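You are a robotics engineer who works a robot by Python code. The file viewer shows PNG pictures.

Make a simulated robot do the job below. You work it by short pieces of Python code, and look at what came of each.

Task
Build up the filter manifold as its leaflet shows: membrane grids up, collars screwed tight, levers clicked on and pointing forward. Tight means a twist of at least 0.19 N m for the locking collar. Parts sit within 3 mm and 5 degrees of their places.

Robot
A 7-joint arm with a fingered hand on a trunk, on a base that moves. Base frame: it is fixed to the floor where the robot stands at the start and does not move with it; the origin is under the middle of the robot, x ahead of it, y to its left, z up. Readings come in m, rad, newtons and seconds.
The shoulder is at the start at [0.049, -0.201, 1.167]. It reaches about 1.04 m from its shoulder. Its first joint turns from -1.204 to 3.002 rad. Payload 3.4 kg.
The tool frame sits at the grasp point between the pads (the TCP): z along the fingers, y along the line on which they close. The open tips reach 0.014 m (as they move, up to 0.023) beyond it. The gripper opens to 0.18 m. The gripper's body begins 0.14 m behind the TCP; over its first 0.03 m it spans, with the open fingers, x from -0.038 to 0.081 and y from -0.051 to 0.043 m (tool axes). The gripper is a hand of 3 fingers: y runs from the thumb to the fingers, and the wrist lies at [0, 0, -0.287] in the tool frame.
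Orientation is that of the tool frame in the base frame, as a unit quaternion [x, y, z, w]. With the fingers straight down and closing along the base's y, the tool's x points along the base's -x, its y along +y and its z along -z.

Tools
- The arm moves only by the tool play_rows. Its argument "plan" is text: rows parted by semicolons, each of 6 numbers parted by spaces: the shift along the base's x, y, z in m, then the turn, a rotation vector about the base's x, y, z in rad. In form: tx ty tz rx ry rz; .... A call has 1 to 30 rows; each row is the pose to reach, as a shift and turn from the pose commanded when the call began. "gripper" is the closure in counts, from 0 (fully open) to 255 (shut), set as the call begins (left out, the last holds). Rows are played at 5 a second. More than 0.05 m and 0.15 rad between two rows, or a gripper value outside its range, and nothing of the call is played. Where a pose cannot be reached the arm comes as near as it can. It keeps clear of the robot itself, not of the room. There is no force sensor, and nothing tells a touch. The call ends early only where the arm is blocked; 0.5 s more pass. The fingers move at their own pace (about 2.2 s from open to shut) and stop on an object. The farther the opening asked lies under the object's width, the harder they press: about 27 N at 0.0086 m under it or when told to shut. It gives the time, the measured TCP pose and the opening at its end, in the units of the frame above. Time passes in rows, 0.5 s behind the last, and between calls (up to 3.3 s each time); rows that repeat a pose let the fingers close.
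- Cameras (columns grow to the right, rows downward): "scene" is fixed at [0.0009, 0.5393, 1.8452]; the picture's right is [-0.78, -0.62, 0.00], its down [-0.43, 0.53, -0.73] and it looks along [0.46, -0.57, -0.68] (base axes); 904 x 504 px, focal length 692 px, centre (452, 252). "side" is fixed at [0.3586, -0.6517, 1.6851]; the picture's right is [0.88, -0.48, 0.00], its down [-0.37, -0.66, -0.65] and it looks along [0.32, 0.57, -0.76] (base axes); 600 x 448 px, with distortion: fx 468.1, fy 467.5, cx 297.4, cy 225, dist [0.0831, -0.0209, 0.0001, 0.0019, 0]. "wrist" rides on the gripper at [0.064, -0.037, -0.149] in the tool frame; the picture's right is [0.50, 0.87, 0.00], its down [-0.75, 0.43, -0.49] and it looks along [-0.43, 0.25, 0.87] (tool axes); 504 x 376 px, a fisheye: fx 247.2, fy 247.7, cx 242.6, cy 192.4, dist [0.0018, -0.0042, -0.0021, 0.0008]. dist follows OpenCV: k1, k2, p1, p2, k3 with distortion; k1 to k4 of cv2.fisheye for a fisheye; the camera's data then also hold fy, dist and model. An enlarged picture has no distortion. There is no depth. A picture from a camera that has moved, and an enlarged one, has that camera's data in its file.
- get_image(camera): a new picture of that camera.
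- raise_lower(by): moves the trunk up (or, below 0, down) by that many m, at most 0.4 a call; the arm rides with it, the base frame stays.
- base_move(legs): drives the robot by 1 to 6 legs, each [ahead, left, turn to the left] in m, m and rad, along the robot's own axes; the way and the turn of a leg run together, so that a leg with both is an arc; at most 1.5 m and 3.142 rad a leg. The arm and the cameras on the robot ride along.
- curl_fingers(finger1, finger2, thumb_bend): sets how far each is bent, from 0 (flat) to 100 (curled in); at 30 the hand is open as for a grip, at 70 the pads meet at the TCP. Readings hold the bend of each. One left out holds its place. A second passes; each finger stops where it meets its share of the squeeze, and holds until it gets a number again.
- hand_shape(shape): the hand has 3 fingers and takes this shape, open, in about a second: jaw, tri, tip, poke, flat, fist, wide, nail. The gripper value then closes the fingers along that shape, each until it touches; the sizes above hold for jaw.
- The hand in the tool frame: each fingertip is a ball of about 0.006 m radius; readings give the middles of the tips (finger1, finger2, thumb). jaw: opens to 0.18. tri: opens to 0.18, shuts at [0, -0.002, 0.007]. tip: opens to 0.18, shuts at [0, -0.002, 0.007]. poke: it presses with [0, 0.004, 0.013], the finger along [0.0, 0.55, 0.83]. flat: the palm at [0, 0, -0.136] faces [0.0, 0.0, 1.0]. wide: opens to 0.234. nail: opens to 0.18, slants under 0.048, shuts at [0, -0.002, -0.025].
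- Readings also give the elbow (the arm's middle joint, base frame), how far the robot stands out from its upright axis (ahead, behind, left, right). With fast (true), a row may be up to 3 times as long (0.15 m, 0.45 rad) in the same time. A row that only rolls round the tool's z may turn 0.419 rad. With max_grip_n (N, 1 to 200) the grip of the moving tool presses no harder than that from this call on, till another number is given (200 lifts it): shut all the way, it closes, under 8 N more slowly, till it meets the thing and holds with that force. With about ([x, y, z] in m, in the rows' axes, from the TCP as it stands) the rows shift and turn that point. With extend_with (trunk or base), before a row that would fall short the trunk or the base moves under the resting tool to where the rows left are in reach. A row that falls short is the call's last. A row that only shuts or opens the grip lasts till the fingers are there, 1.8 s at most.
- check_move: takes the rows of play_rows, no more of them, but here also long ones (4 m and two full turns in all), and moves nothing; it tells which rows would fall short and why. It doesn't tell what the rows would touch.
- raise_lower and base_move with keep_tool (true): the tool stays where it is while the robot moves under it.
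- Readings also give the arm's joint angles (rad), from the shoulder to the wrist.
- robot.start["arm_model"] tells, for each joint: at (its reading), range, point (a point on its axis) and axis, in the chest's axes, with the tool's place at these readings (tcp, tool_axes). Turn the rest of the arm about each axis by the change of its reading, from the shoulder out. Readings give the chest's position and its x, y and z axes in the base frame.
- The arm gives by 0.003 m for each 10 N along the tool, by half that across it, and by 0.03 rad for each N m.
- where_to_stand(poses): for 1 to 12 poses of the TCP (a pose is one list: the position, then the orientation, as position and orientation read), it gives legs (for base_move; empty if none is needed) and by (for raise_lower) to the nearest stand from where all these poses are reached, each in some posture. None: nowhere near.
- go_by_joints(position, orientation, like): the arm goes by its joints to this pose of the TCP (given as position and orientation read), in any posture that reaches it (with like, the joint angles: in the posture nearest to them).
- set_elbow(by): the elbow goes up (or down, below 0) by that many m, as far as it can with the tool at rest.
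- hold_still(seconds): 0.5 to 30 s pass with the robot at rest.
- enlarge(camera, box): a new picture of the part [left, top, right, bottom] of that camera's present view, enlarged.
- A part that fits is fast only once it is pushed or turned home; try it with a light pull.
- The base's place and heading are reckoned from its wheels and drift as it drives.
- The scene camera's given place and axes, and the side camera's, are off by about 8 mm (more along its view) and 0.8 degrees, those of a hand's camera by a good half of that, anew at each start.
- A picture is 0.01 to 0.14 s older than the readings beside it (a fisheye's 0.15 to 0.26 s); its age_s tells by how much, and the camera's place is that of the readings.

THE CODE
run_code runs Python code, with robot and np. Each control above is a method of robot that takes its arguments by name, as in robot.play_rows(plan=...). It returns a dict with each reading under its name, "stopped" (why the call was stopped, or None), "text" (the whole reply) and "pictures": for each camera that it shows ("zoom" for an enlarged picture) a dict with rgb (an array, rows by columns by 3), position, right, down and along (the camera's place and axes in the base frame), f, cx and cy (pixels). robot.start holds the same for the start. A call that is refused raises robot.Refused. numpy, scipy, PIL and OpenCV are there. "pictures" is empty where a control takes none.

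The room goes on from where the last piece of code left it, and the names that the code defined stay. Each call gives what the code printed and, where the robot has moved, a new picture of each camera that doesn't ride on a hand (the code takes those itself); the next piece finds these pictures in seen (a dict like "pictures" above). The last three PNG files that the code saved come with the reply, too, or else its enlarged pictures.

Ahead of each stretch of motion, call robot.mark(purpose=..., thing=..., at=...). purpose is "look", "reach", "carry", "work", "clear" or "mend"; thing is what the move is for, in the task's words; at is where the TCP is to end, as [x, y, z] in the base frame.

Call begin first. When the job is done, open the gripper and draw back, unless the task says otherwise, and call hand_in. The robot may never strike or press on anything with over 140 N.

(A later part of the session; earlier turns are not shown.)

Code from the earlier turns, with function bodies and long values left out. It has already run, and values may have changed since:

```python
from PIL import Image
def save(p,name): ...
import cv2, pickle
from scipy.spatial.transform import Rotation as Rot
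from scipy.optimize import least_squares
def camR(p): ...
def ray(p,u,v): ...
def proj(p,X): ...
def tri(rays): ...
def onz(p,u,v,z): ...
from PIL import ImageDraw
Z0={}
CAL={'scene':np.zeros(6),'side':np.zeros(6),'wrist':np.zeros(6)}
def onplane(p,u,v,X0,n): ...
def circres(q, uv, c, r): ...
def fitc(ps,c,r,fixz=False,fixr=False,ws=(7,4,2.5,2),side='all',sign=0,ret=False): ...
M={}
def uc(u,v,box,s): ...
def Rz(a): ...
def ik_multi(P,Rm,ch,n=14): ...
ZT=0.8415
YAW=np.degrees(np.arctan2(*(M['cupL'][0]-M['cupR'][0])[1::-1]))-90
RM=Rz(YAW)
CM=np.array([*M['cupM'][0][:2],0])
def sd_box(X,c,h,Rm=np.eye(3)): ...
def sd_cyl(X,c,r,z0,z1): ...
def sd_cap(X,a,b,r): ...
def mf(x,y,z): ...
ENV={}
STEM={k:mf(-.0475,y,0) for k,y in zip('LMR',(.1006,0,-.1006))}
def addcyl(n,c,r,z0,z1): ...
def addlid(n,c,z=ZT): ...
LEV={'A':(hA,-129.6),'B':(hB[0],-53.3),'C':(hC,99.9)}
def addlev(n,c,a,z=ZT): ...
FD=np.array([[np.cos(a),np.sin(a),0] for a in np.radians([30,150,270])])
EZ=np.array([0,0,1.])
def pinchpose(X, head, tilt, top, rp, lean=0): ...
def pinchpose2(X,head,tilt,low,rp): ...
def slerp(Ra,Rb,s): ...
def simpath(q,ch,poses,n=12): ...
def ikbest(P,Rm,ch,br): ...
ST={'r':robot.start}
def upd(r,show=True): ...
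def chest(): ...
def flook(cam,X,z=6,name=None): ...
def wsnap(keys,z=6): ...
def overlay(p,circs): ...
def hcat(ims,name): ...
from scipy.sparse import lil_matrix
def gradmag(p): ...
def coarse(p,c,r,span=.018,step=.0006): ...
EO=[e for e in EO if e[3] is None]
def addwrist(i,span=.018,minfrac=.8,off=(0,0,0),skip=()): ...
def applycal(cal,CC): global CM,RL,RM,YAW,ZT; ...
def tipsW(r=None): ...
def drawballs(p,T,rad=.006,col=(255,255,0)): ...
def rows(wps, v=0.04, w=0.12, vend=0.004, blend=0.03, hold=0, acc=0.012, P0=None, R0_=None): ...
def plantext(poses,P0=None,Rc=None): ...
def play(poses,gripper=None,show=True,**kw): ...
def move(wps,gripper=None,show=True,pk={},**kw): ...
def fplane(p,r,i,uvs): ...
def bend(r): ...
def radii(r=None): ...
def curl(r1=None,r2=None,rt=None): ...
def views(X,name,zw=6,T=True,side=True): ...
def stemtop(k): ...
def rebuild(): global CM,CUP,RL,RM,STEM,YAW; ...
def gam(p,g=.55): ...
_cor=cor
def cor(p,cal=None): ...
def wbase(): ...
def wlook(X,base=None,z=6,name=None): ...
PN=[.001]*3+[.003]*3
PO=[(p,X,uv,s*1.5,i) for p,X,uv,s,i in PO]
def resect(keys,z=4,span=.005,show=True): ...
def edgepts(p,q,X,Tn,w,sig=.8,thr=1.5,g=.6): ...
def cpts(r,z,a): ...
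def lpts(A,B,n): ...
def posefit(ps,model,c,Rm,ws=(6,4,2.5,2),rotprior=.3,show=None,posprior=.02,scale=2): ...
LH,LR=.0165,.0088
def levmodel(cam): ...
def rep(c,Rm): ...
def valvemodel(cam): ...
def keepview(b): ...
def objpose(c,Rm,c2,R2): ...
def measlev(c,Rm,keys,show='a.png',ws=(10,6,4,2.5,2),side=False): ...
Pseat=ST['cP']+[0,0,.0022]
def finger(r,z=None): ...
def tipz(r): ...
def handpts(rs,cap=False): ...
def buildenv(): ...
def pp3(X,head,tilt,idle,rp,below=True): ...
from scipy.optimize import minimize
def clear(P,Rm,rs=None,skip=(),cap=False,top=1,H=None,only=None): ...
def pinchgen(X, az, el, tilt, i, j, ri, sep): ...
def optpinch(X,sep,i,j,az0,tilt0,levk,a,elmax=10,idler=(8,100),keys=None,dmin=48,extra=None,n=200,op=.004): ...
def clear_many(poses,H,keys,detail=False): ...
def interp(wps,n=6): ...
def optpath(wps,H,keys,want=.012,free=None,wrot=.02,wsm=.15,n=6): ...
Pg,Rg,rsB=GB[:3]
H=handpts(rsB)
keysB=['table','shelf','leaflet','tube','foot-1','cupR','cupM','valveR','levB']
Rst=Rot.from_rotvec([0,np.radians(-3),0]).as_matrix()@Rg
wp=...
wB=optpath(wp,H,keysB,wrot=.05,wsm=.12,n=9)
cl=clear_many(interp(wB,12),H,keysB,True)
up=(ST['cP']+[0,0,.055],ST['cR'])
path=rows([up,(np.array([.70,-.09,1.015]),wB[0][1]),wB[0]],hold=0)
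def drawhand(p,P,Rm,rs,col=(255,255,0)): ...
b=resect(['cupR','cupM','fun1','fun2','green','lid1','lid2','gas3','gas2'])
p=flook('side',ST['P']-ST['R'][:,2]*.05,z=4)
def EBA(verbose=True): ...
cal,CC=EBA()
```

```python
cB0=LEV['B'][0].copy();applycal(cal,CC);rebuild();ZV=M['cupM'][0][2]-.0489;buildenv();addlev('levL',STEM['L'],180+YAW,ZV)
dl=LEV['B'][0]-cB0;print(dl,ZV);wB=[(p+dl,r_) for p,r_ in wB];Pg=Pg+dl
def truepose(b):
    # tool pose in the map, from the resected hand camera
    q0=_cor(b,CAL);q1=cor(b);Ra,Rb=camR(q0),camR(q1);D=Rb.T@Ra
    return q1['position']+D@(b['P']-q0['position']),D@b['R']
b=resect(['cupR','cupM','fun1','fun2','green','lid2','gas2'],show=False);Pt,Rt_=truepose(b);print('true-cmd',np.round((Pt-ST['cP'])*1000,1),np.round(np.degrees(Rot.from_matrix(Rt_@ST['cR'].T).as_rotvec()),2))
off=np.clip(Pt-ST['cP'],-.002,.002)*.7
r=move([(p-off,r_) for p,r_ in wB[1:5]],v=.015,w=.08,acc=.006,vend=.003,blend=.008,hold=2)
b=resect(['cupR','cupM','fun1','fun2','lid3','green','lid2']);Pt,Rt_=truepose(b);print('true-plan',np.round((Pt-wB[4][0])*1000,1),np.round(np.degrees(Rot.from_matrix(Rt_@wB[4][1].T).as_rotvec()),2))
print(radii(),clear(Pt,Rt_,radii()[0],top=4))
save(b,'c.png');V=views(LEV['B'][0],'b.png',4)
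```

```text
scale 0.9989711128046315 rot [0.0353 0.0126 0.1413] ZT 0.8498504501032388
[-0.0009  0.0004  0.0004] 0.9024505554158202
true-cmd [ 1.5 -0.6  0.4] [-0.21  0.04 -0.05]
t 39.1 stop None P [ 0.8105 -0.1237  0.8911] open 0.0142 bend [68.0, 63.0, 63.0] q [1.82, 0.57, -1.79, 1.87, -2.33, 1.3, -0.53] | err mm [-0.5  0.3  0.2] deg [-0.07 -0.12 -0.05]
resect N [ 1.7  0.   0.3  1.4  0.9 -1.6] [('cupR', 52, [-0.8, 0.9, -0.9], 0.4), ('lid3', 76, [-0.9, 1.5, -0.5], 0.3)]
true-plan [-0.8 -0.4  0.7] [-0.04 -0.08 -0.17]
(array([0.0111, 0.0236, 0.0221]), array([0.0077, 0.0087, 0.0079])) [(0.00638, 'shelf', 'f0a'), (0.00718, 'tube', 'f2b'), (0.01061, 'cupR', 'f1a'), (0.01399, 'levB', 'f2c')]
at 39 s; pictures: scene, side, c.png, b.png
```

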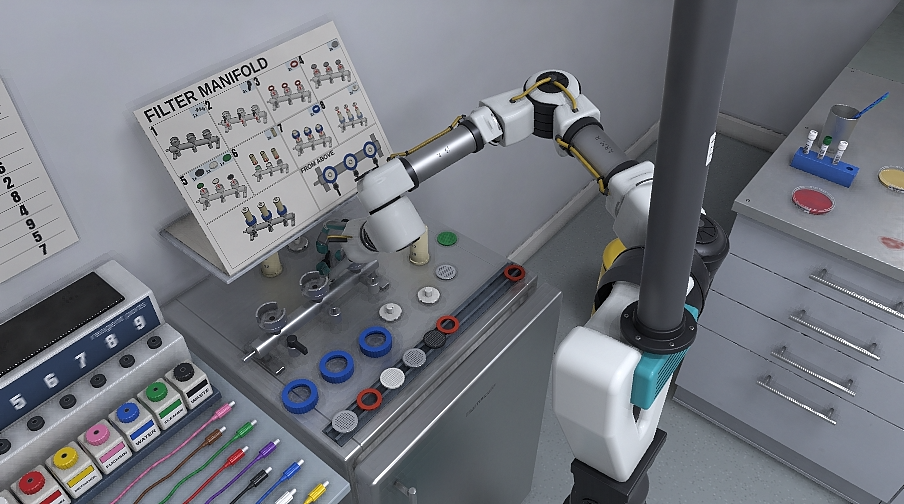

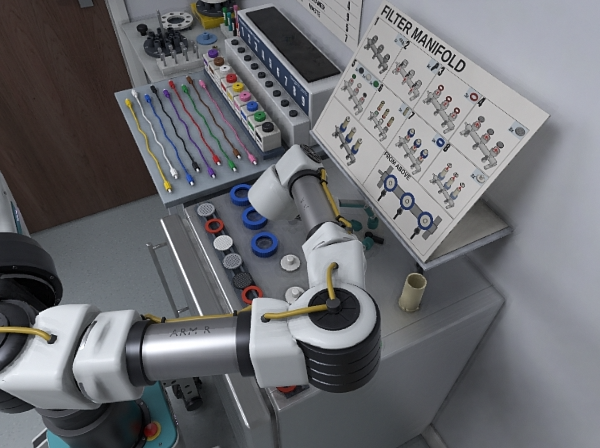

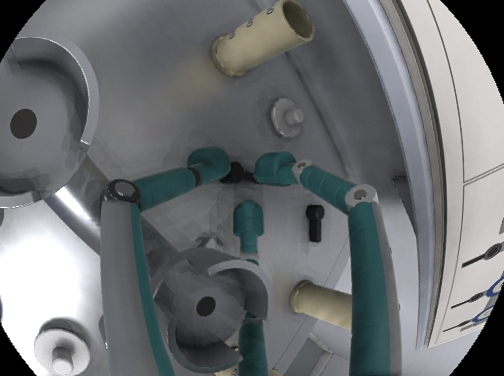

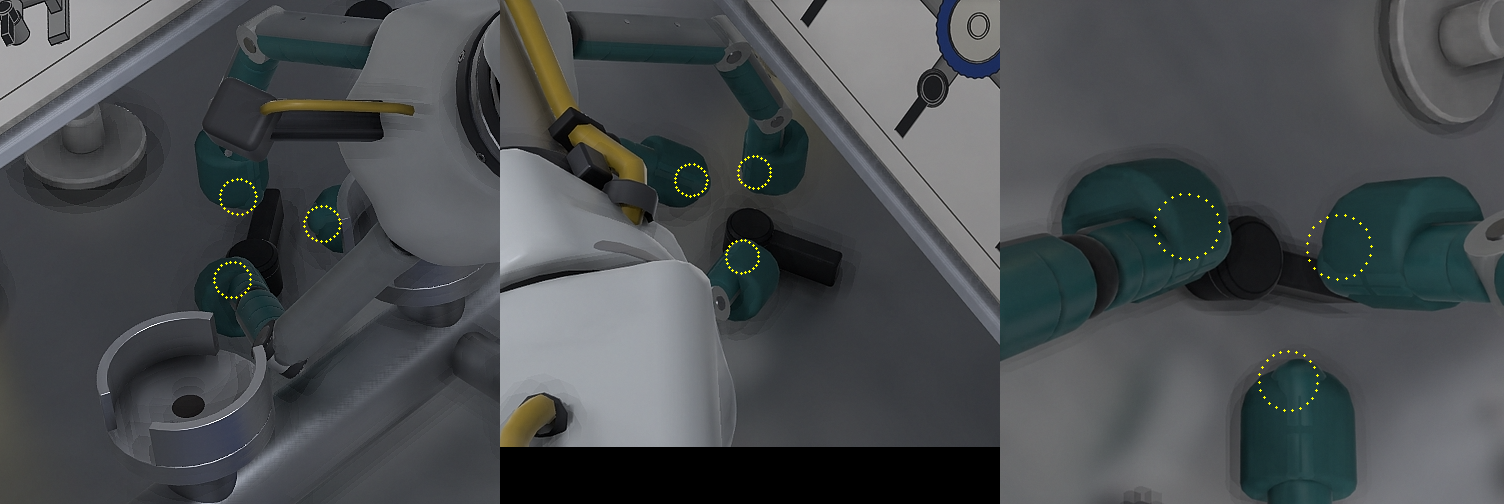

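```python
off=off+(Pt-wB[4][0])*.7;print(off)
r=move([(wB[5][0]-off,wB[5][1])],v=.01,w=.06,acc=.005,vend=.002,hold=2)
b=resect(['cupR','cupM','fun2','lid3']);Pt,Rt_=truepose(b);print('true-plan',np.round((Pt-wB[5][0])*1000,1),np.round(np.degrees(Rot.from_matrix(Rt_@wB[5][1].T).as_rotvec()),2))
print(radii(),clear(Pt,Rt_,radii()[0],top=5))
print('tips rel hub',np.round((np.array(ST['r']['fingertips'])@Rt_.T+Pt-[*LEV['B'][0][:2],ZT])*1000,1))
V=views(LEV['B'][0],'b.png',4)
```

```text
[ 0.0005 -0.0008  0.0007]
t 41.5 stop None P [ 0.8266 -0.1257  0.873 ] open 0.0142 bend [68.0, 63.0, 63.0] q [1.76, 0.6, -1.72, 1.72, -2.15, 1.2, -0.56] | err mm [0.7 0.9 3.4] deg [ 0.16 -0.24  0.14]
resect N [ 2.2 -0.5 -0.1 -0.9 -2.2 -0.3] [('lid3', 36, [-2.3, 1.6, -0.8], 0.3)]
true-plan [2.1 0.3 3.9] [ 0.09 -0.36  0.15]
(array([0.0111, 0.0217, 0.0221]), array([0.0077, 0.0077, 0.0079])) [(0.0008, 'shelf', 'f0a'), (0.00278, 'levB', 'f1c'), (0.00585, 'cupR', 'f1a'), (0.0073, 'tube', 'f1a'), (0.00787, 'foot-1', 'f1b')]
tips rel hub [[ 17.7  -3.4  25.1]
 [ -3.  -17.2   8.8]
 [  4.3  19.4  14.6]]
at 42 s; pictures: scene, side, b.png
```

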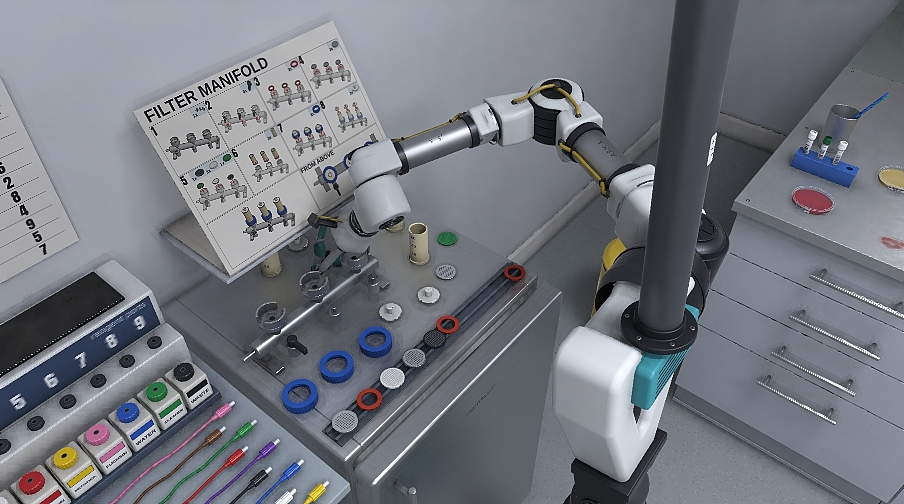

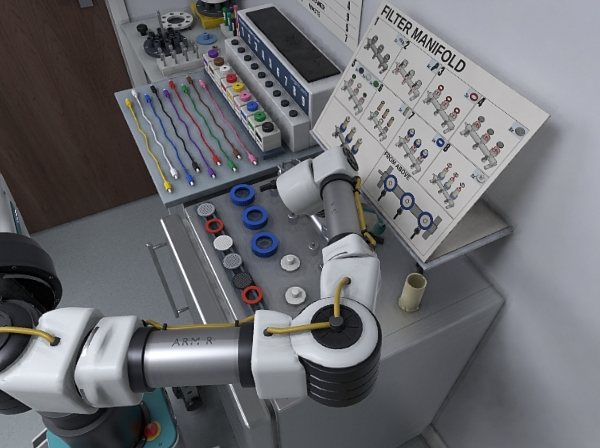

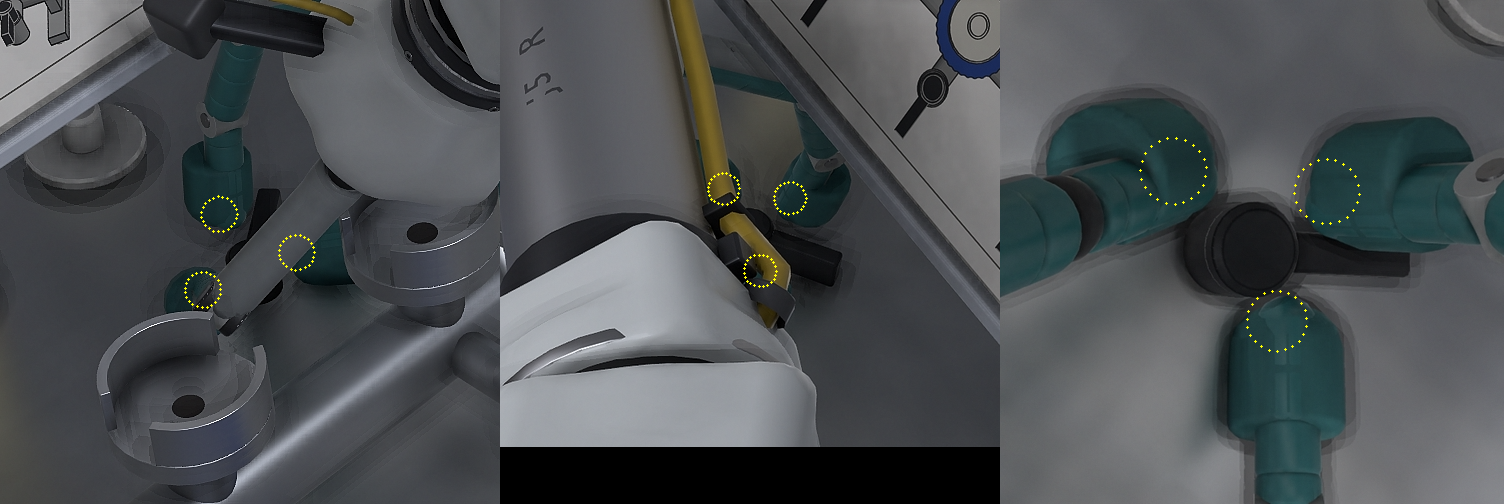

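```python
FULL=np.linspace(0,2*np.pi,48,endpoint=False)
def nearA(cam,n=28,w=1.4): return np.arctan2(cam[1],cam[0])+np.linspace(-w,w,n)
def cupmodel(cam):
    a=FULL[np.abs(np.sin(FULL))<.87];return [cpts(.02545,0,a),cpts(.0222,0,a)]
def discmodel(cam): return [cpts(.02115,0,FULL)]
def lidmodel(cam): return [cpts(.0214,0,FULL)]
def funmodel(cam): return [cpts(.019,0,FULL)]
def funfull(cam): return [cpts(.0212,-.0825,nearA(cam))]+([cpts(.019,0,FULL)] if cam[2]>.01 else [])
def colmodel(cam): return [cpts(.0298,0,FULL),cpts(.0198,0,FULL)]
def landmark(k):
    if k.startswith('lev'): c,a=LEV[k[3]];return levmodel,np.array(c)-[0,0,LH],Rz(a),.026
    c=M[k][0]
    if k.startswith('fun'): return funmodel,np.array([c[0],c[1],ZT+.0825]),np.eye(3),.024
    if k.startswith('fub'): return (lambda cam:[cpts(.0212,0,nearA(cam))]),np.array([c[0],c[1],ZT]),np.eye(3),.024
    return {'cup':cupmodel,'lid':lidmodel,'col':colmodel}.get(k[:3],discmodel),c,RM,M[k][1]
for i in '123': M['fub'+i]=M['fun'+i]
def resect2(keys,show=None,ws=(14,9,5,3,2),quiet=False):
    b=wbase();g=b['grp'];x=g.get('N',np.zeros(6));g['N']=x;it=[]
    for k in keys:
        mod,c,Rm,rad=landmark(k);X=c+(Rm@[.012,0,.008] if k.startswith('lev') else 0);u,v=proj(cor(b),X)[0];d=np.linalg.norm(X-b['position'])
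        if not(15<u<489 and 5<v<371 and (X-b['position'])@b['along']>0.45*d): continue
        it.append((k,wlook(X,b,z=float(np.clip(504/(247/d*rad*3.0),2.,6))),mod,c,Rm))
    for w in ws:
        D=[]
        for k,p,mod,c,Rm in it:
            q=_cor(p,{'wrist':CAL['wrist']+x});cur=mod(Rm.T@(q['position']-c));X=np.concatenate([a for a,t in cur])@Rm.T+c;Tn=np.concatenate([t for a,t in cur])@Rm.T
            e,n,ok=edgepts(p,q,X,Tn,max(2,w*q['f']/np.linalg.norm(q['position']-c)/5000));D.append((p,X,e,n,ok))
        def f(x): return np.concatenate([x/PN]+[((proj(_cor(p,{'wrist':CAL['wrist']+x}),X[ok])-e[ok])*n[ok]).sum(1)/.8 for p,X,e,n,ok in D if ok.any()])
        x=least_squares(f,x,loss='cauchy',f_scale=max(1,w/3),x_scale=1e-3).x
    g['N']=x;st=[];ims=[]
    for (k,*_),(p,X,e,n,ok) in zip(it,D):
        uv=proj(cor(p),X);good=ok&(np.abs(((uv-e)*n).sum(1))<1.2);st.append('%s %d/%d'%(k,good.sum(),len(X)))
        if show:
            im=Image.fromarray(gam(p,.7));d=ImageDraw.Draw(im)
            for (u,v),o in zip(uv,good): d.ellipse([u-1.5,v-1.5,u+1.5,v+1.5],fill=(0,255,0) if o else (255,0,0))
            ims.append(np.array(im.resize((330,330))))
    if show: hcat(ims,show)
    Pt,Rt=truepose(b);ST['tP'],ST['tR']=Pt,Rt
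    if not quiet: print('resect',st,'true-cmd mm',np.round((Pt-ST['cP'])*1000,1),'deg',np.round(np.degrees(Rot.from_matrix(Rt@ST['cR'].T).as_rotvec()),2),'true-read',np.round((Pt-ST['P'])*1000,1))
    return b
ST['grp'].pop('N',None)
b=resect2(['levB','levA','lid3','fub3','fub2','cupR'],'a.png');save(b,'c.png')
def tipsT(): return np.array(ST['r']['fingertips'])@ST['tR'].T+ST['tP']
print(clear(ST['tP'],ST['tR'],radii()[0],top=5));print('tips rel hub',np.round((tipsT()-[*LEV['B'][0][:2],ZT])*1000,1))
p=wlook(LEV['B'][0],z=4);Image.fromarray(drawballs(p,tipsT())).save('b.png')
```

```text
resect ['levB 56/92', 'levA 29/91', 'lid3 9/48', 'fub3 23/28', 'fub2 24/28'] true-cmd mm [ 2.3 -0.7  2.4] deg [ 0.12 -0.33  0.18] true-read [ 1.6 -1.6 -1. ]
[(0.00299, 'shelf', 'f0a'), (0.00307, 'levB', 'f1c'), (0.0054, 'cupR', 'f1a'), (0.00621, 'foot-1', 'f1b'), (0.00628, 'tube', 'f1a')]
tips rel hub [[ 17.4  -3.6  22.9]
 [ -3.4 -17.4   6.6]
 [  4.   19.2  12.3]]
at 42 s; pictures: a.png, c.png, b.png
```

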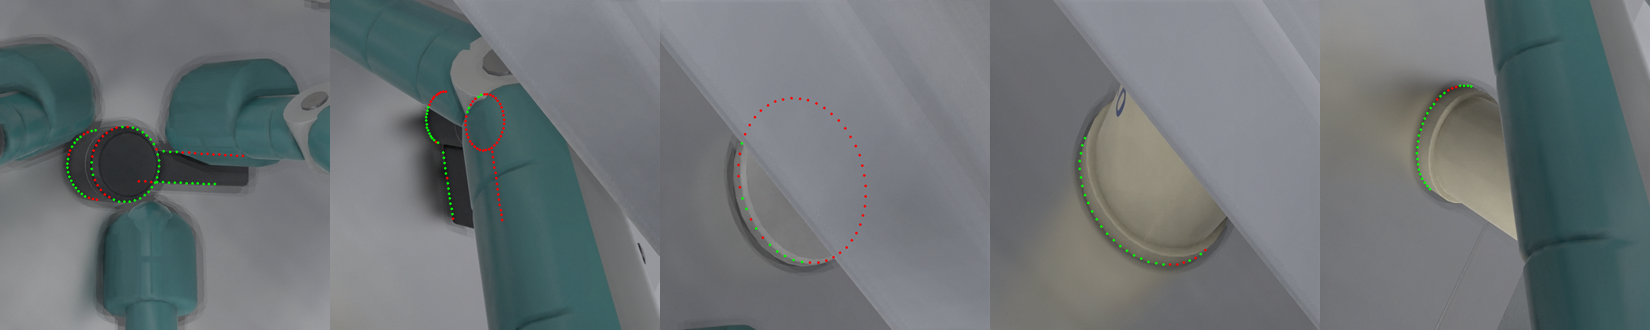

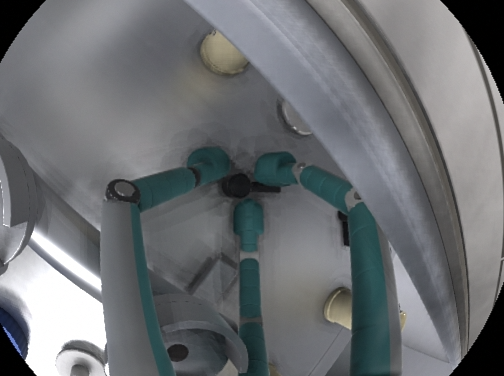

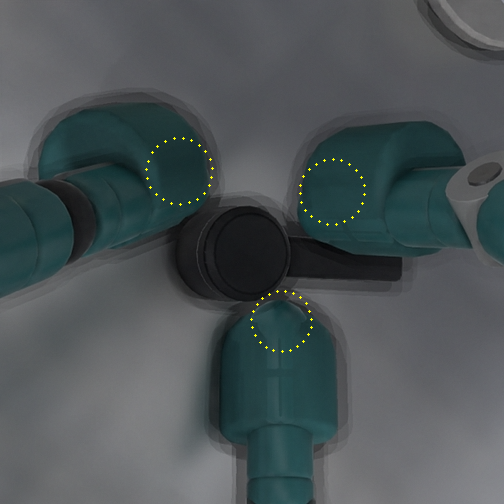

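```python
r=play([(ST['cP']+[-.002,0,.001],ST['cR'])])
curl(.008,.0105,.0105)
b=resect2(['levA','lid3','fub3','fub2'])
p=wlook(LEV['B'][0],z=4);Image.fromarray(drawballs(p,tipsT())).save('b.png')
print('tips rel hub',np.round((tipsT()-[*LEV['B'][0][:2],ZT])*1000,1))
pp=[wlook(LEV['B'][0]+[.006,-.008,-.008],z=6),flook('side',LEV['B'][0])]
o=posefit(pp,levmodel,LEV['B'][0]-[0,0,LH],Rz(LEV['B'][1]),ws=(10,6,4,2.5,2),show='a.png');print(rep(*o[:2]),o[2],LEV['B'])
```

```text
t 42.4 stop None P [ 0.8247 -0.1251  0.8729] open 0.0142 bend [68.0, 62.0, 63.0] q [1.76, 0.6, -1.72, 1.73, -2.15, 1.21, -0.56] | err mm [0.8 1.5 2.3] deg [ 0.12 -0.12 -0.13]
t 43.7 stop None P [ 0.823  -0.1265  0.8699] open 0.0039 bend [68.0, 67.0, 68.0] q [1.76, 0.6, -1.72, 1.73, -2.15, 1.21, -0.56] | err mm [-0.9  0.1 -0.7] deg [ 0.12 -0.12 -0.13]
{'finger1': 69.4, 'finger2': 68.3, 'thumb_bend': 68.3} (array([0.0101, 0.0115, 0.0106]), array([0.008 , 0.0113, 0.0069]))
resect ['levA 25/91', 'lid3 40/48', 'fub3 23/28', 'fub2 25/28'] true-cmd mm [ 1.  -0.  -2.1] deg [-0.23 -0.26 -0.2 ] true-read [ 1.9 -0.1 -1.4]
tips rel hub [[ 13.   -5.   18.2]
 [  1.4 -10.    5. ]
 [  2.8   8.8  11.6]]
c [ 0.8269 -0.1266  0.85  ] yaw -54.1 tilt(axis xy deg) [-8.   0.2] (82, 0.55) (array([ 0.8243, -0.1252,  0.8664]), np.float64(-54.11872401337591))
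at 44 s; pictures: scene, side, b.png, a.png
```

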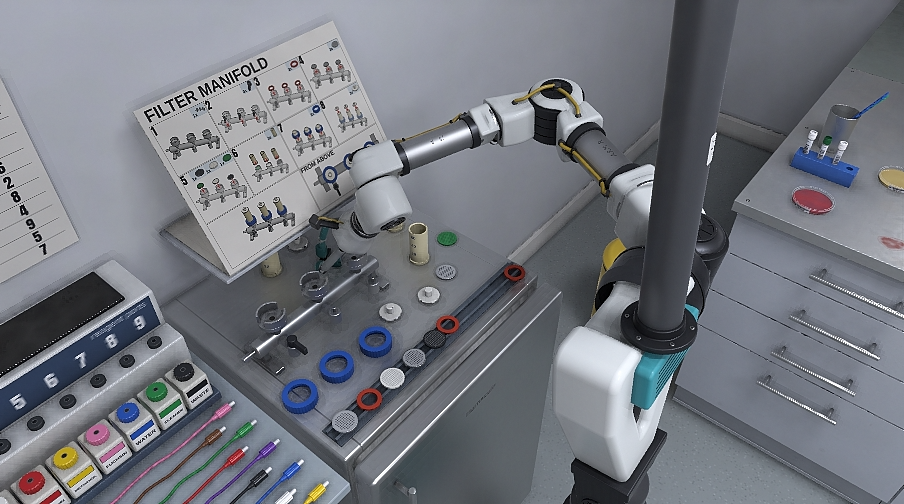

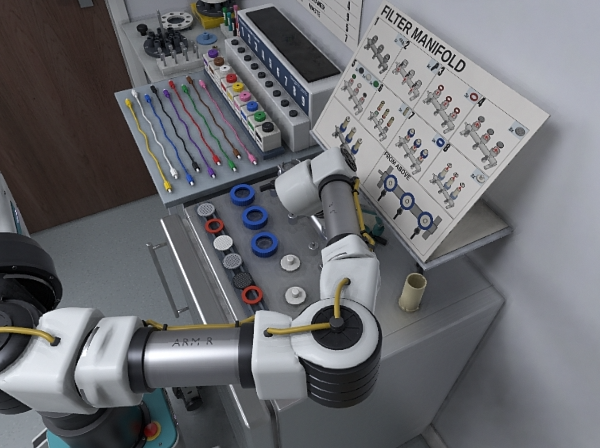

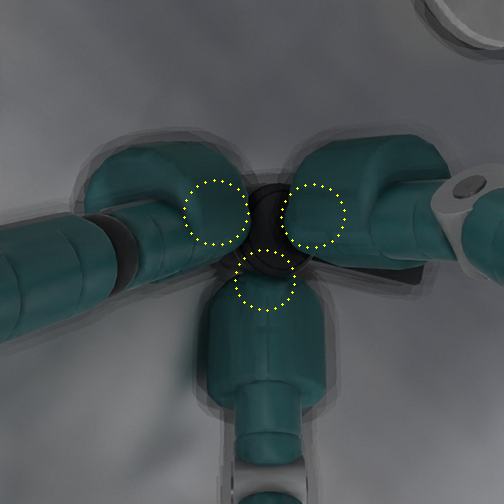

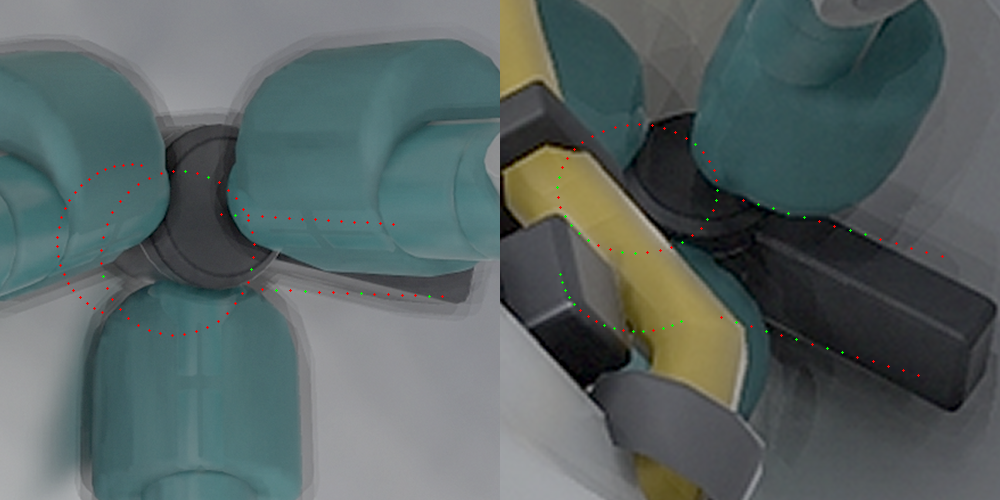

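```python
pp=[wlook(LEV['B'][0]+[.012,-.008,-.008],z=6),flook('side',LEV['B'][0]+[.01,-.01,0]),flook('scene',LEV['B'][0]+[.01,-.01,0])]
Image.fromarray(gam(pp[0],.5)).resize((1008,1008),Image.BICUBIC).save('b.png')
hcat([np.array(Image.fromarray(gam(pp[1],.55)).crop((200,120,400,320)).resize((700,700),Image.BICUBIC)),np.array(Image.fromarray(gam(pp[2],.55)).crop((340,140,570,370)).resize((700,700),Image.BICUBIC))],'c.png')
o=posefit(pp[:2],levmodel,LEV['B'][0]+[.007,0,-LH],Rz(-60),ws=(14,10,6,4,2.5,2),rotprior=np.array([.02,.02,.3]),posprior=np.array([.02,.02,.0003]),show='a.png');print(rep(*o[:2]),o[2])
```

```text
c [ 0.8315 -0.1268  0.8491] yaw -58.8 tilt(axis xy deg) [ 0.9 -2.2] (97, 0.58)
at 44 s; pictures: b.png, c.png, a.png
```

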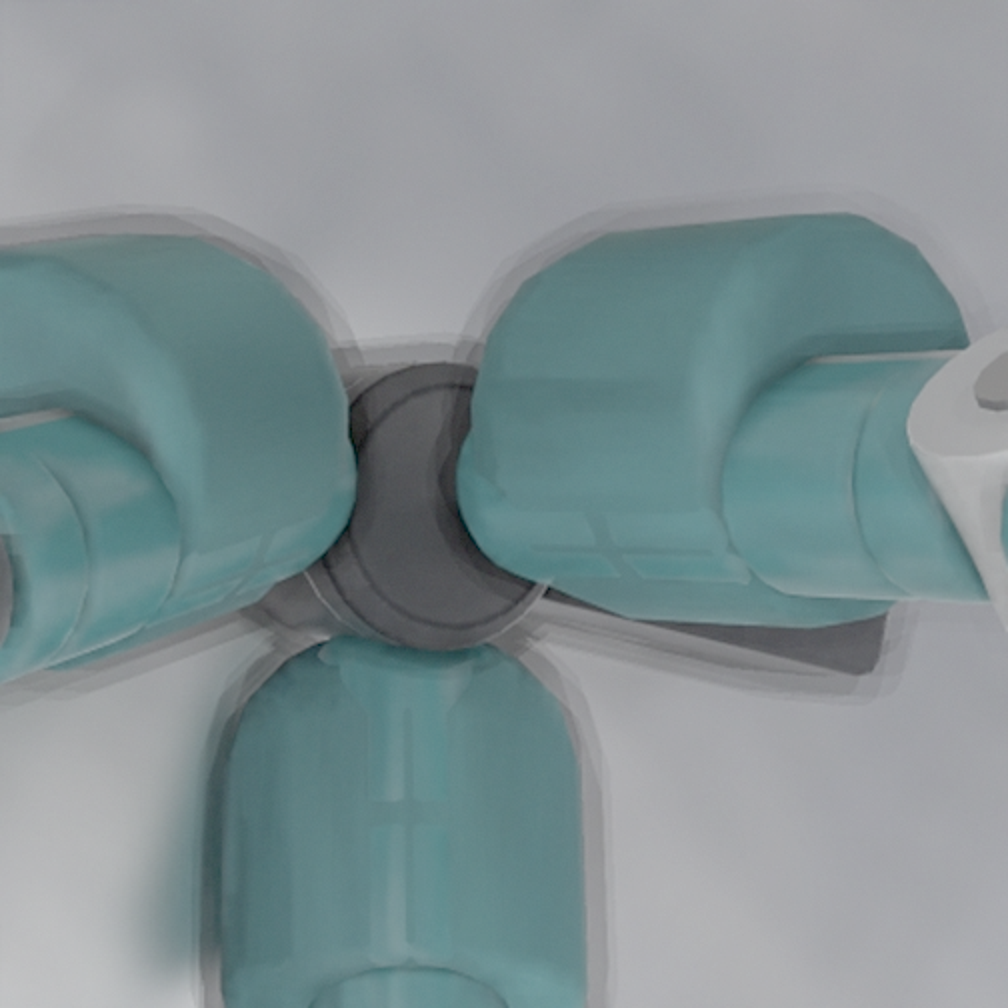

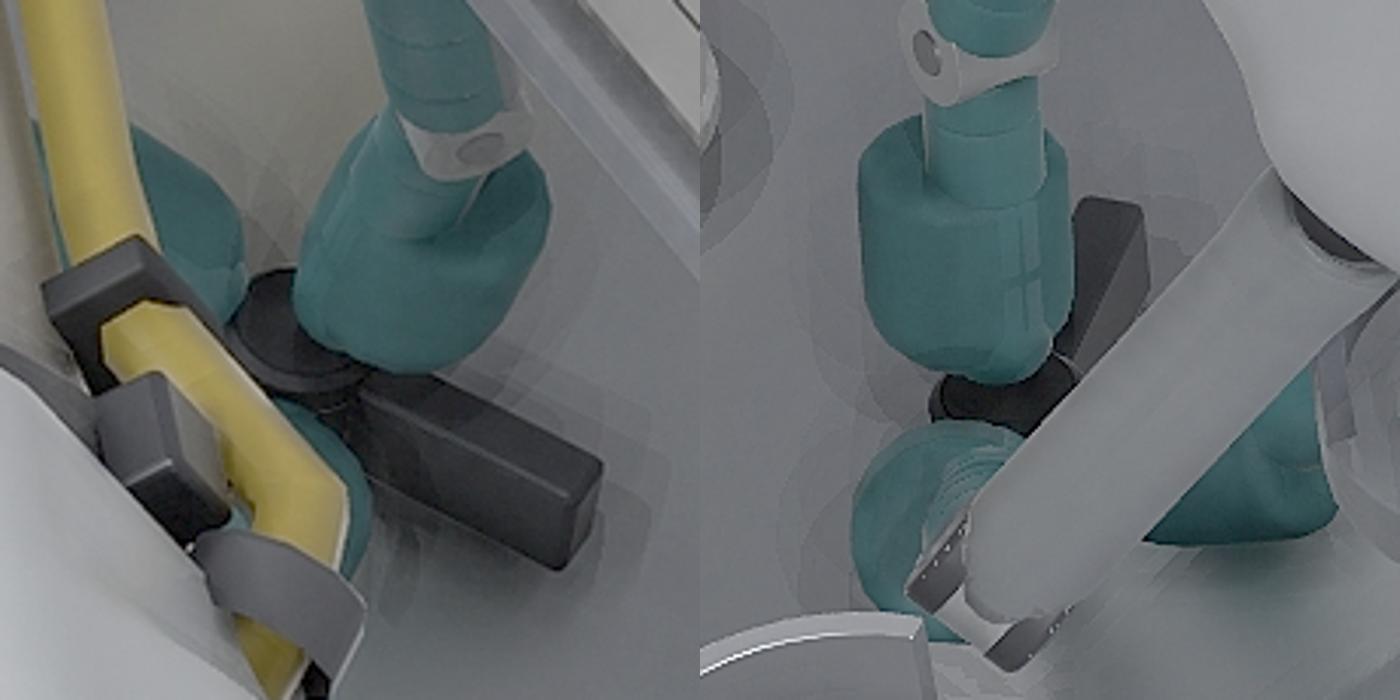

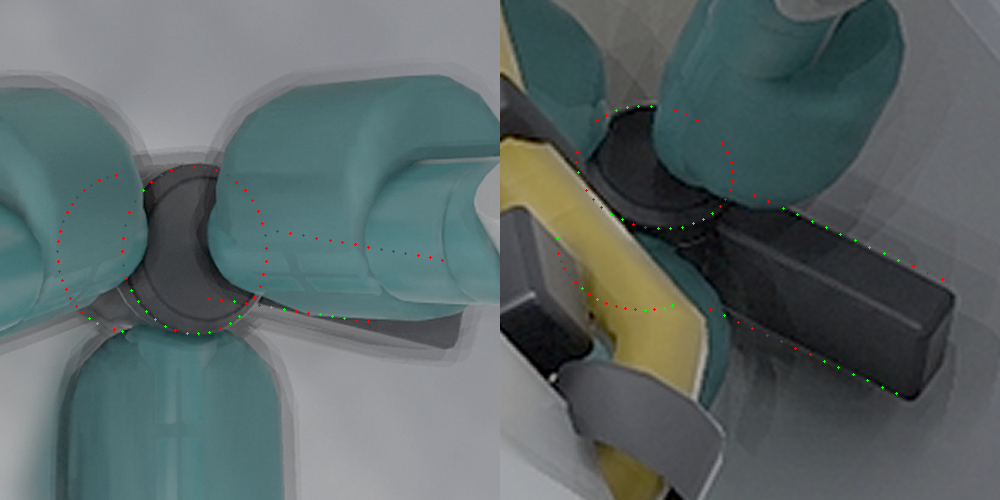

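```python
e1=tri([ray(cor(pp[1]),*uc(585,480,(200,120),3.5)),ray(cor(pp[2]),*uc(1110-700,199,(340,140),700/230))]);print('blade end top',e1)
hc=onz(cor(pp[1]),*uc(303,322,(200,120),3.5),ZT+LH);print('hub top by side',hc,np.degrees(np.arctan2(*(e1[0]-hc)[1::-1])),np.linalg.norm((e1[0]-hc)[:2]))
o_,d_=ray(cor(pp[2]),*uc(308,338,(340,140),700/230))
for nm,T in (('resect',tipsT()),('read',tipsW()),('cmd',np.array(ST['r']['fingertips'])@ST['cR'].T+ST['cP'])):
    v=T[0]-o_;print(nm,np.round((T-[*hc[:2],ZT])*1000,1).tolist(),'off ray',np.round((v-d_*(v@d_))*1000,1))
hcat([drawballs(pp[2],tipsW(),.005)[100:400,300:650],drawballs(pp[2],tipsT(),.005)[100:400,300:650],drawballs(pp[1],tipsW(),.005)[80:380,150:450],drawballs(pp[1],tipsT(),.005)[80:380,150:450]],'a.png')
p=flook('side',ST['P']-ST['R'][:,2]*.04,z=6);Image.fromarray(drawhand(p,ST['P'],ST['R'],radii()[0])).save('b.png')
p=flook('scene',ST['P']-ST['R'][:,2]*.05,z=6);Image.fromarray(drawhand(p,ST['P'],ST['R'],radii()[0])).save('c.png')
```

```text
blade end top (array([ 0.8477, -0.1598,  0.8639]), [np.float64(0.00016453492395311265), np.float64(0.00016453492395289846)])
hub top by side [ 0.8321 -0.1283  0.8664] -63.65371006357018 0.03519505738641353
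resect [[5.2, -1.9, 18.2], [-6.4, -6.9, 5.0], [-5.0, 11.9, 11.6]] off ray [ 1.1  2.6 -0.8]
read [[3.4, -1.8, 19.6], [-8.3, -6.7, 6.3], [-6.9, 12.1, 13.1]] off ray [ 0.4  1.8 -0.9]
cmd [[4.3, -1.8, 20.2], [-7.4, -6.8, 7.0], [-6.0, 12.0, 13.7]] off ray [ 1.2  1.7 -0.1]
at 44 s; pictures: a.png, b.png, c.png
```

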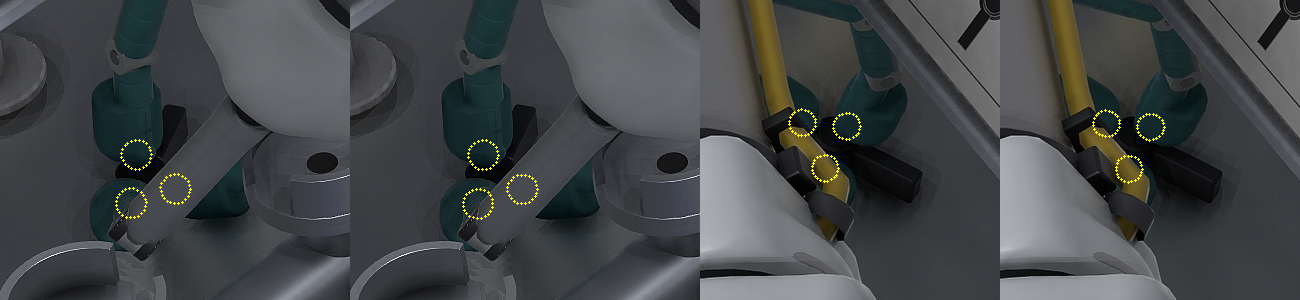

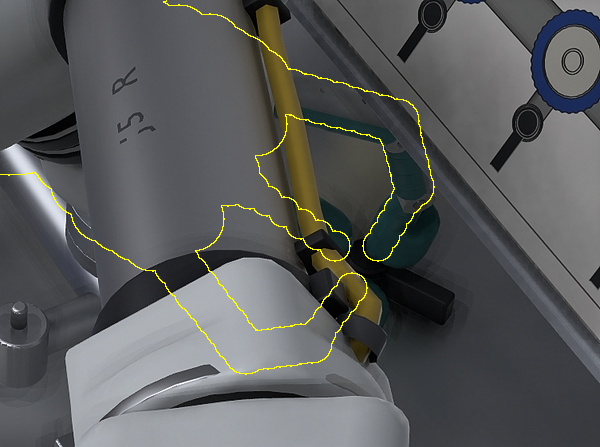

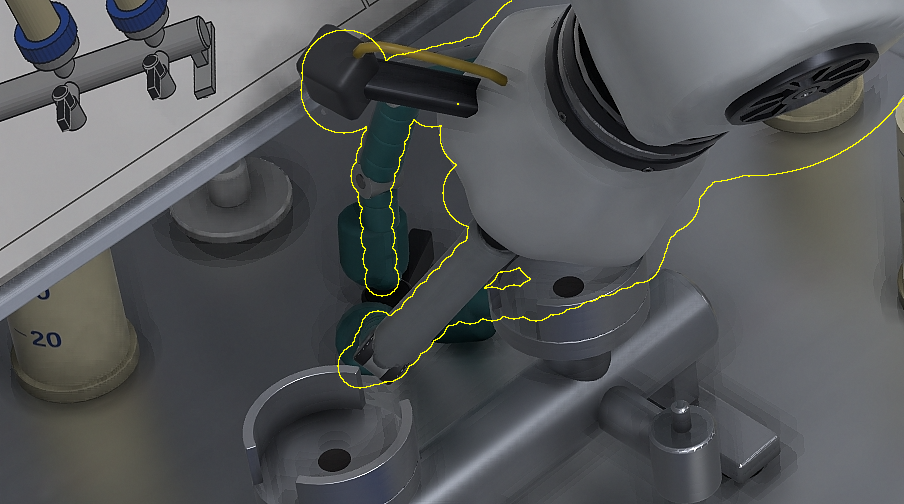

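```python
LEV['B']=(hc.copy(),-63.6);addlev('levB',hc,-63.6,ZT)
keysB=['shelf','leaflet','tube','foot-1','cupR','cupM','valveR']
rs3=[.020,.0165,.0175];H3=handpts(rs3);Hc=handpts([.013]*3)
def centric(x,c,R0_):
    Rm=Rot.from_rotvec(np.radians(x[:3])).as_matrix()@R0_;X=np.array([c[0],c[1],ZT+x[3]/1000]);return X-Rm[:,2]*.008,Rm
def cost(x):
    P,Rm=centric(x,hc,ST['cR']);t=(FD*np.array(rs3)[:,None]+EZ*.008)@Rm.T+P
    top=(FD[0]*.0135+EZ*.008)@Rm.T+P
    return -min(clear(P,Rm,H=H3,only=keysB)[0][0],clear(P,Rm,H=Hc,only=keysB)[0][0])+3*max(0,ZT+.006-t[:,2].min())+1.0*max(0,top[2]-ZT-.0195)+1e-5*np.abs(x[:3]).sum()
x0=np.array([0,0,0,12.]);s=minimize(cost,x0,method='Nelder-Mead',options=dict(maxfev=400,initial_simplex=np.vstack([x0,x0+np.diag([4,2,5,1])])))
P3,R3_=centric(s.x,hc,ST['cR']);print(s.x,s.fun,P3,ST['cP'],clear(P3,R3_,H=H3,only=keysB,top=4),clear(P3,R3_,H=Hc,only=keysB,top=3))
print(np.round(((FD*np.array(rs3)[:,None]+EZ*.008)@R3_.T+P3-[*hc[:2],ZT])*1000,1))
print(np.round(((FD*.0135+EZ*.008)@R3_.T+P3-[*hc[:2],ZT])*1000,1))
print(clear_many(interp([(ST['cP'],ST['cR']),(P3,R3_)],4),H3,keysB,True))
```

```text
[-5.9774  0.4036  4.255  11.7821] -0.003153559546935599 [ 0.8272 -0.128   0.868 ] [ 0.8239 -0.1266  0.8706] [(0.00371, 'shelf', 'f0a'), (0.00388, 'cupR', 'f1a'), (0.01, 'foot-1', 'f1b'), (0.01072, 'tube', 'f1a')] [(0.00371, 'cupR', 'f1a'), (0.00423, 'shelf', 'f0a'), (0.01099, 'tube', 'f1a')]
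[[ 15.7  -2.8  23.9]
 [ -8.3 -13.    6. ]
 [ -4.9  16.2   7.3]]
[[ 10.6  -1.9  20. ]
 [ -6.8 -10.6   7.1]
 [ -3.8  12.5   8.3]]
[(2.9, 'tube', 'f1a'), (4.0, 'shelf', 'f0a'), (4.0, 'shelf', 'f0a'), (3.9, 'cupR', 'f1a'), (3.7, 'shelf', 'f0a')]
at 44 s; pictures: none, as the robot has not moved
```

```python
robot.mark(purpose='mend',thing='lever',at=P3.tolist())
curl(.0195,.016,.017)
r=move([(P3+[0,.0006,.0008],R3_)],v=.004,w=.04,acc=.004,vend=.002,hold=2)
b=resect2(['levA','lid3','fub3','fub2'])
pp=[wlook(hc+[.006,-.008,-.008],z=6),flook('side',hc+[.005,-.01,0]),flook('scene',hc+[.005,-.01,0])]
o=posefit(pp[:2],levmodel,hc-[0,0,LH],Rz(-63.6),ws=(14,10,6,4,2.5,2),rotprior=np.array([.002,.002,.3]),posprior=np.array([.02,.02,.0001]),show='a.png');print(rep(*o[:2]),o[2])
print(radii());print('tips rel hub',np.round((tipsT()-o[0])*1000,1).tolist(),np.round((tipsW()-o[0])*1000,1).tolist())
V=views(hc,'b.png',4)
```

```text
t 45.0 stop None P [ 0.8232 -0.1271  0.8721] open 0.0161 bend [65.0, 66.0, 65.0] q [1.76, 0.6, -1.72, 1.73, -2.15, 1.21, -0.56] | err mm [-0.7 -0.5  1.5] deg [ 0.12 -0.12 -0.13]
{'finger1': 64.3, 'finger2': 65.8, 'thumb_bend': 65.4} (array([0.0196, 0.0137, 0.0171]), array([0.0084, 0.0133, 0.0073]))
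t 46.9 stop None P [ 0.8262 -0.1263  0.8723] open 0.0161 bend [65.0, 66.0, 65.0] q [1.78, 0.56, -1.75, 1.7, -2.14, 1.24, -0.67] | err mm [-1.   1.1  3.5] deg [-0.1   0.1  -0.14]
resect ['levA 72/91', 'lid3 35/48', 'fub3 25/28', 'fub2 24/28'] true-cmd mm [-0.2 -0.9  1.7] deg [-0.46 -0.11 -0.4 ] true-read [ 0.8 -2.  -1.8]
c [ 0.8329 -0.1284  0.8487] yaw -58.1 tilt(axis xy deg) [0. 0.] (85, 0.44)
(array([0.0196, 0.0147, 0.0171]), array([0.0084, 0.0104, 0.0073]))
tips rel hub [[14.5, -3.8, 27.0], [-8.3, -10.6, 7.4], [-6.2, 15.5, 11.4]] [[13.7, -1.7, 28.7], [-9.2, -8.6, 9.1], [-7.2, 17.6, 13.3]]
at 47 s; pictures: scene, side, a.png, b.png
```

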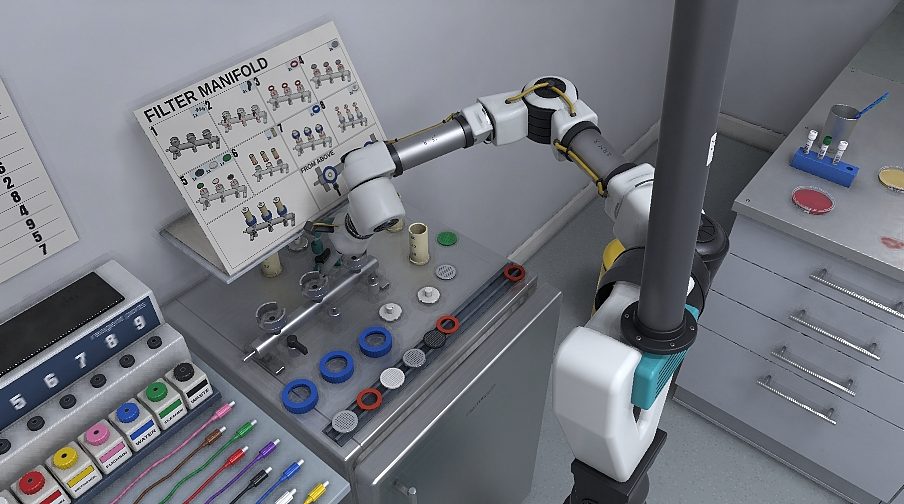

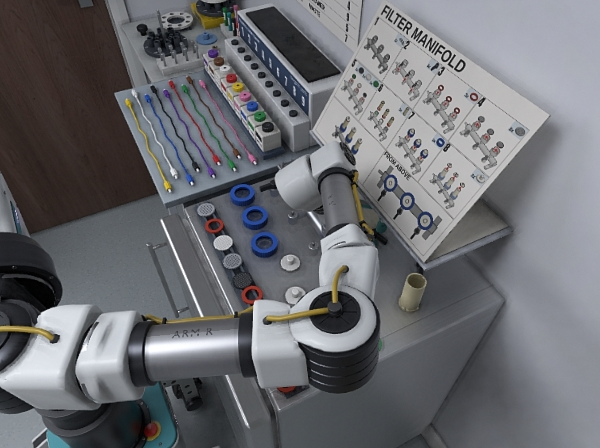

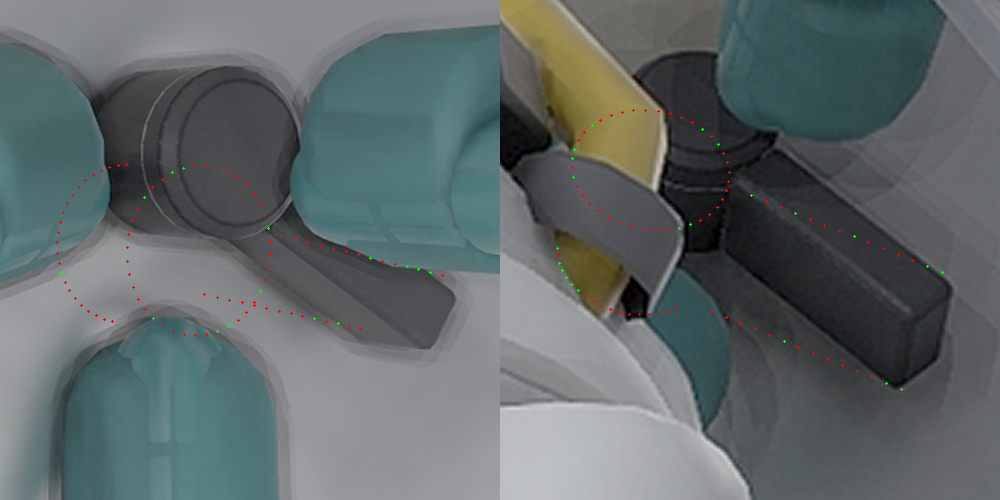

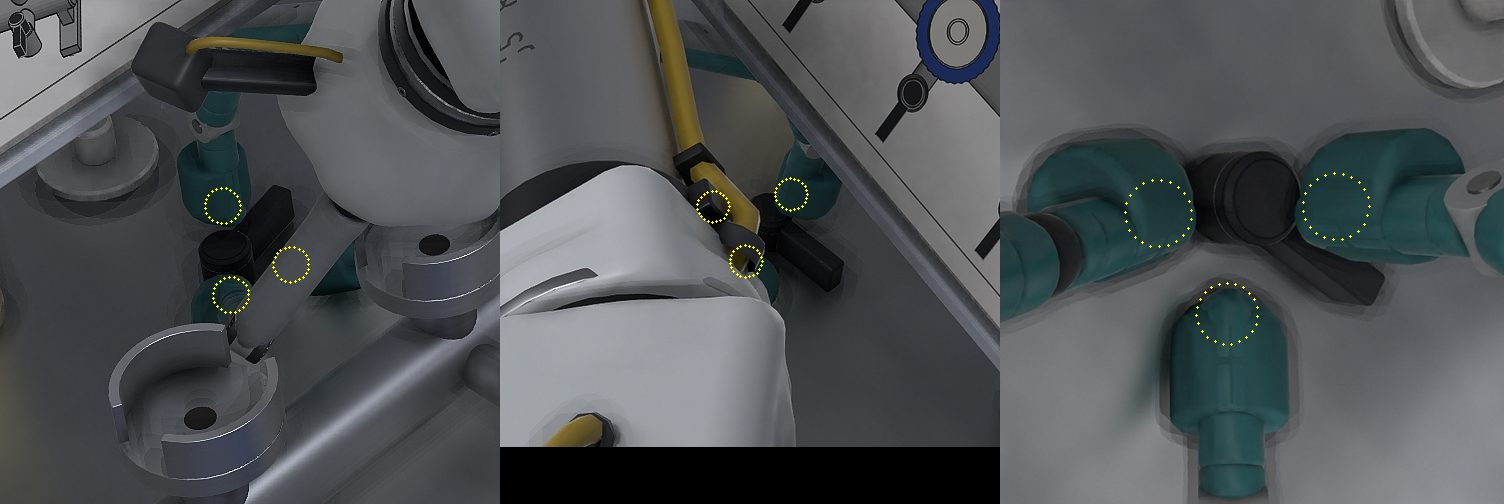

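```python
for k in 'LM':
    p=flook('scene',M['cup'+k][0]);print(k,np.round((fitc([p],M['cup'+k][0],M['cup'+k][1],fixz=True,fixr=True,ws=(4,2))[0]-M['cup'+k][0])*1000,2))
sm=Z0['cupR','side'];sf=Z0['fun1','side']
def tubemodel(r):
    def m(cam):
        a=FULL;return [(np.stack([r*np.cos(a),0*a,r*np.sin(a)],1),np.stack([-np.sin(a),0*a,np.cos(a)],1))]
    return m
for r_ in (.014,.015,.016):
    X0=onplane(cor(sf),219,77,CM,RM[:,0]);o=posefit([sf],tubemodel(r_),X0,RM,rotprior=1e-5,posprior=np.array([1e-5,.01,.01]),ws=(6,4,2),show='a.png' if r_==.015 else None);print(r_,(o[0]-CM)@RM-[0,0,ZT],o[2])
for uv in [(79,131),(102,164),(316,74),(290,39)]: print('foot',(onz(cor(sf),*uv,ZT+.0105)-CM)@RM)
pp=[wlook(hc+[.012,-.004,-.008],z=6),flook('side',hc+[.008,-.01,0]),flook('scene',hc+[.008,-.01,0])]
o=posefit(pp,levmodel,np.array([.8395,-.1215,ZT]),Rz(-80),ws=(16,10,6,4,2.5,2),rotprior=np.array([.002,.002,.3]),posprior=np.array([.02,.02,.0001]),show='b.png');print(rep(*o[:2]),o[2])
ST['grp'].pop('N',None);b=resect2(['levA','lid3','fub3','fub2']);save(b,'c.png')
```

```text
L [-0.03 -0.03  0.  ]
M [ 0.02 -0.02  0.  ]
0.014 [-0.0001 -0.1454  0.0352] (26, 0.69)
0.015 [-0.     -0.1467  0.0379] (31, 0.71)
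0.016 [ 0.     -0.1485  0.0407] (47, 0.66)
foot [-0.0443 -0.1274  0.8604]
foot [-0.0439 -0.1438  0.8604]
foot [ 0.0454 -0.1442  0.8604]
foot [ 0.0453 -0.126   0.8604]
c [ 0.8428 -0.1258  0.8499] yaw -84.5 tilt(axis xy deg) [-5.3 10.4] (179, 0.67)
resect ['levA 70/91', 'lid3 35/48', 'fub3 25/28', 'fub2 25/28'] true-cmd mm [-0.2 -0.9  1.6] deg [-0.47 -0.14 -0.4 ] true-read [ 0.9 -2.  -1.9]
at 47 s; pictures: a.png, b.png, c.png
```

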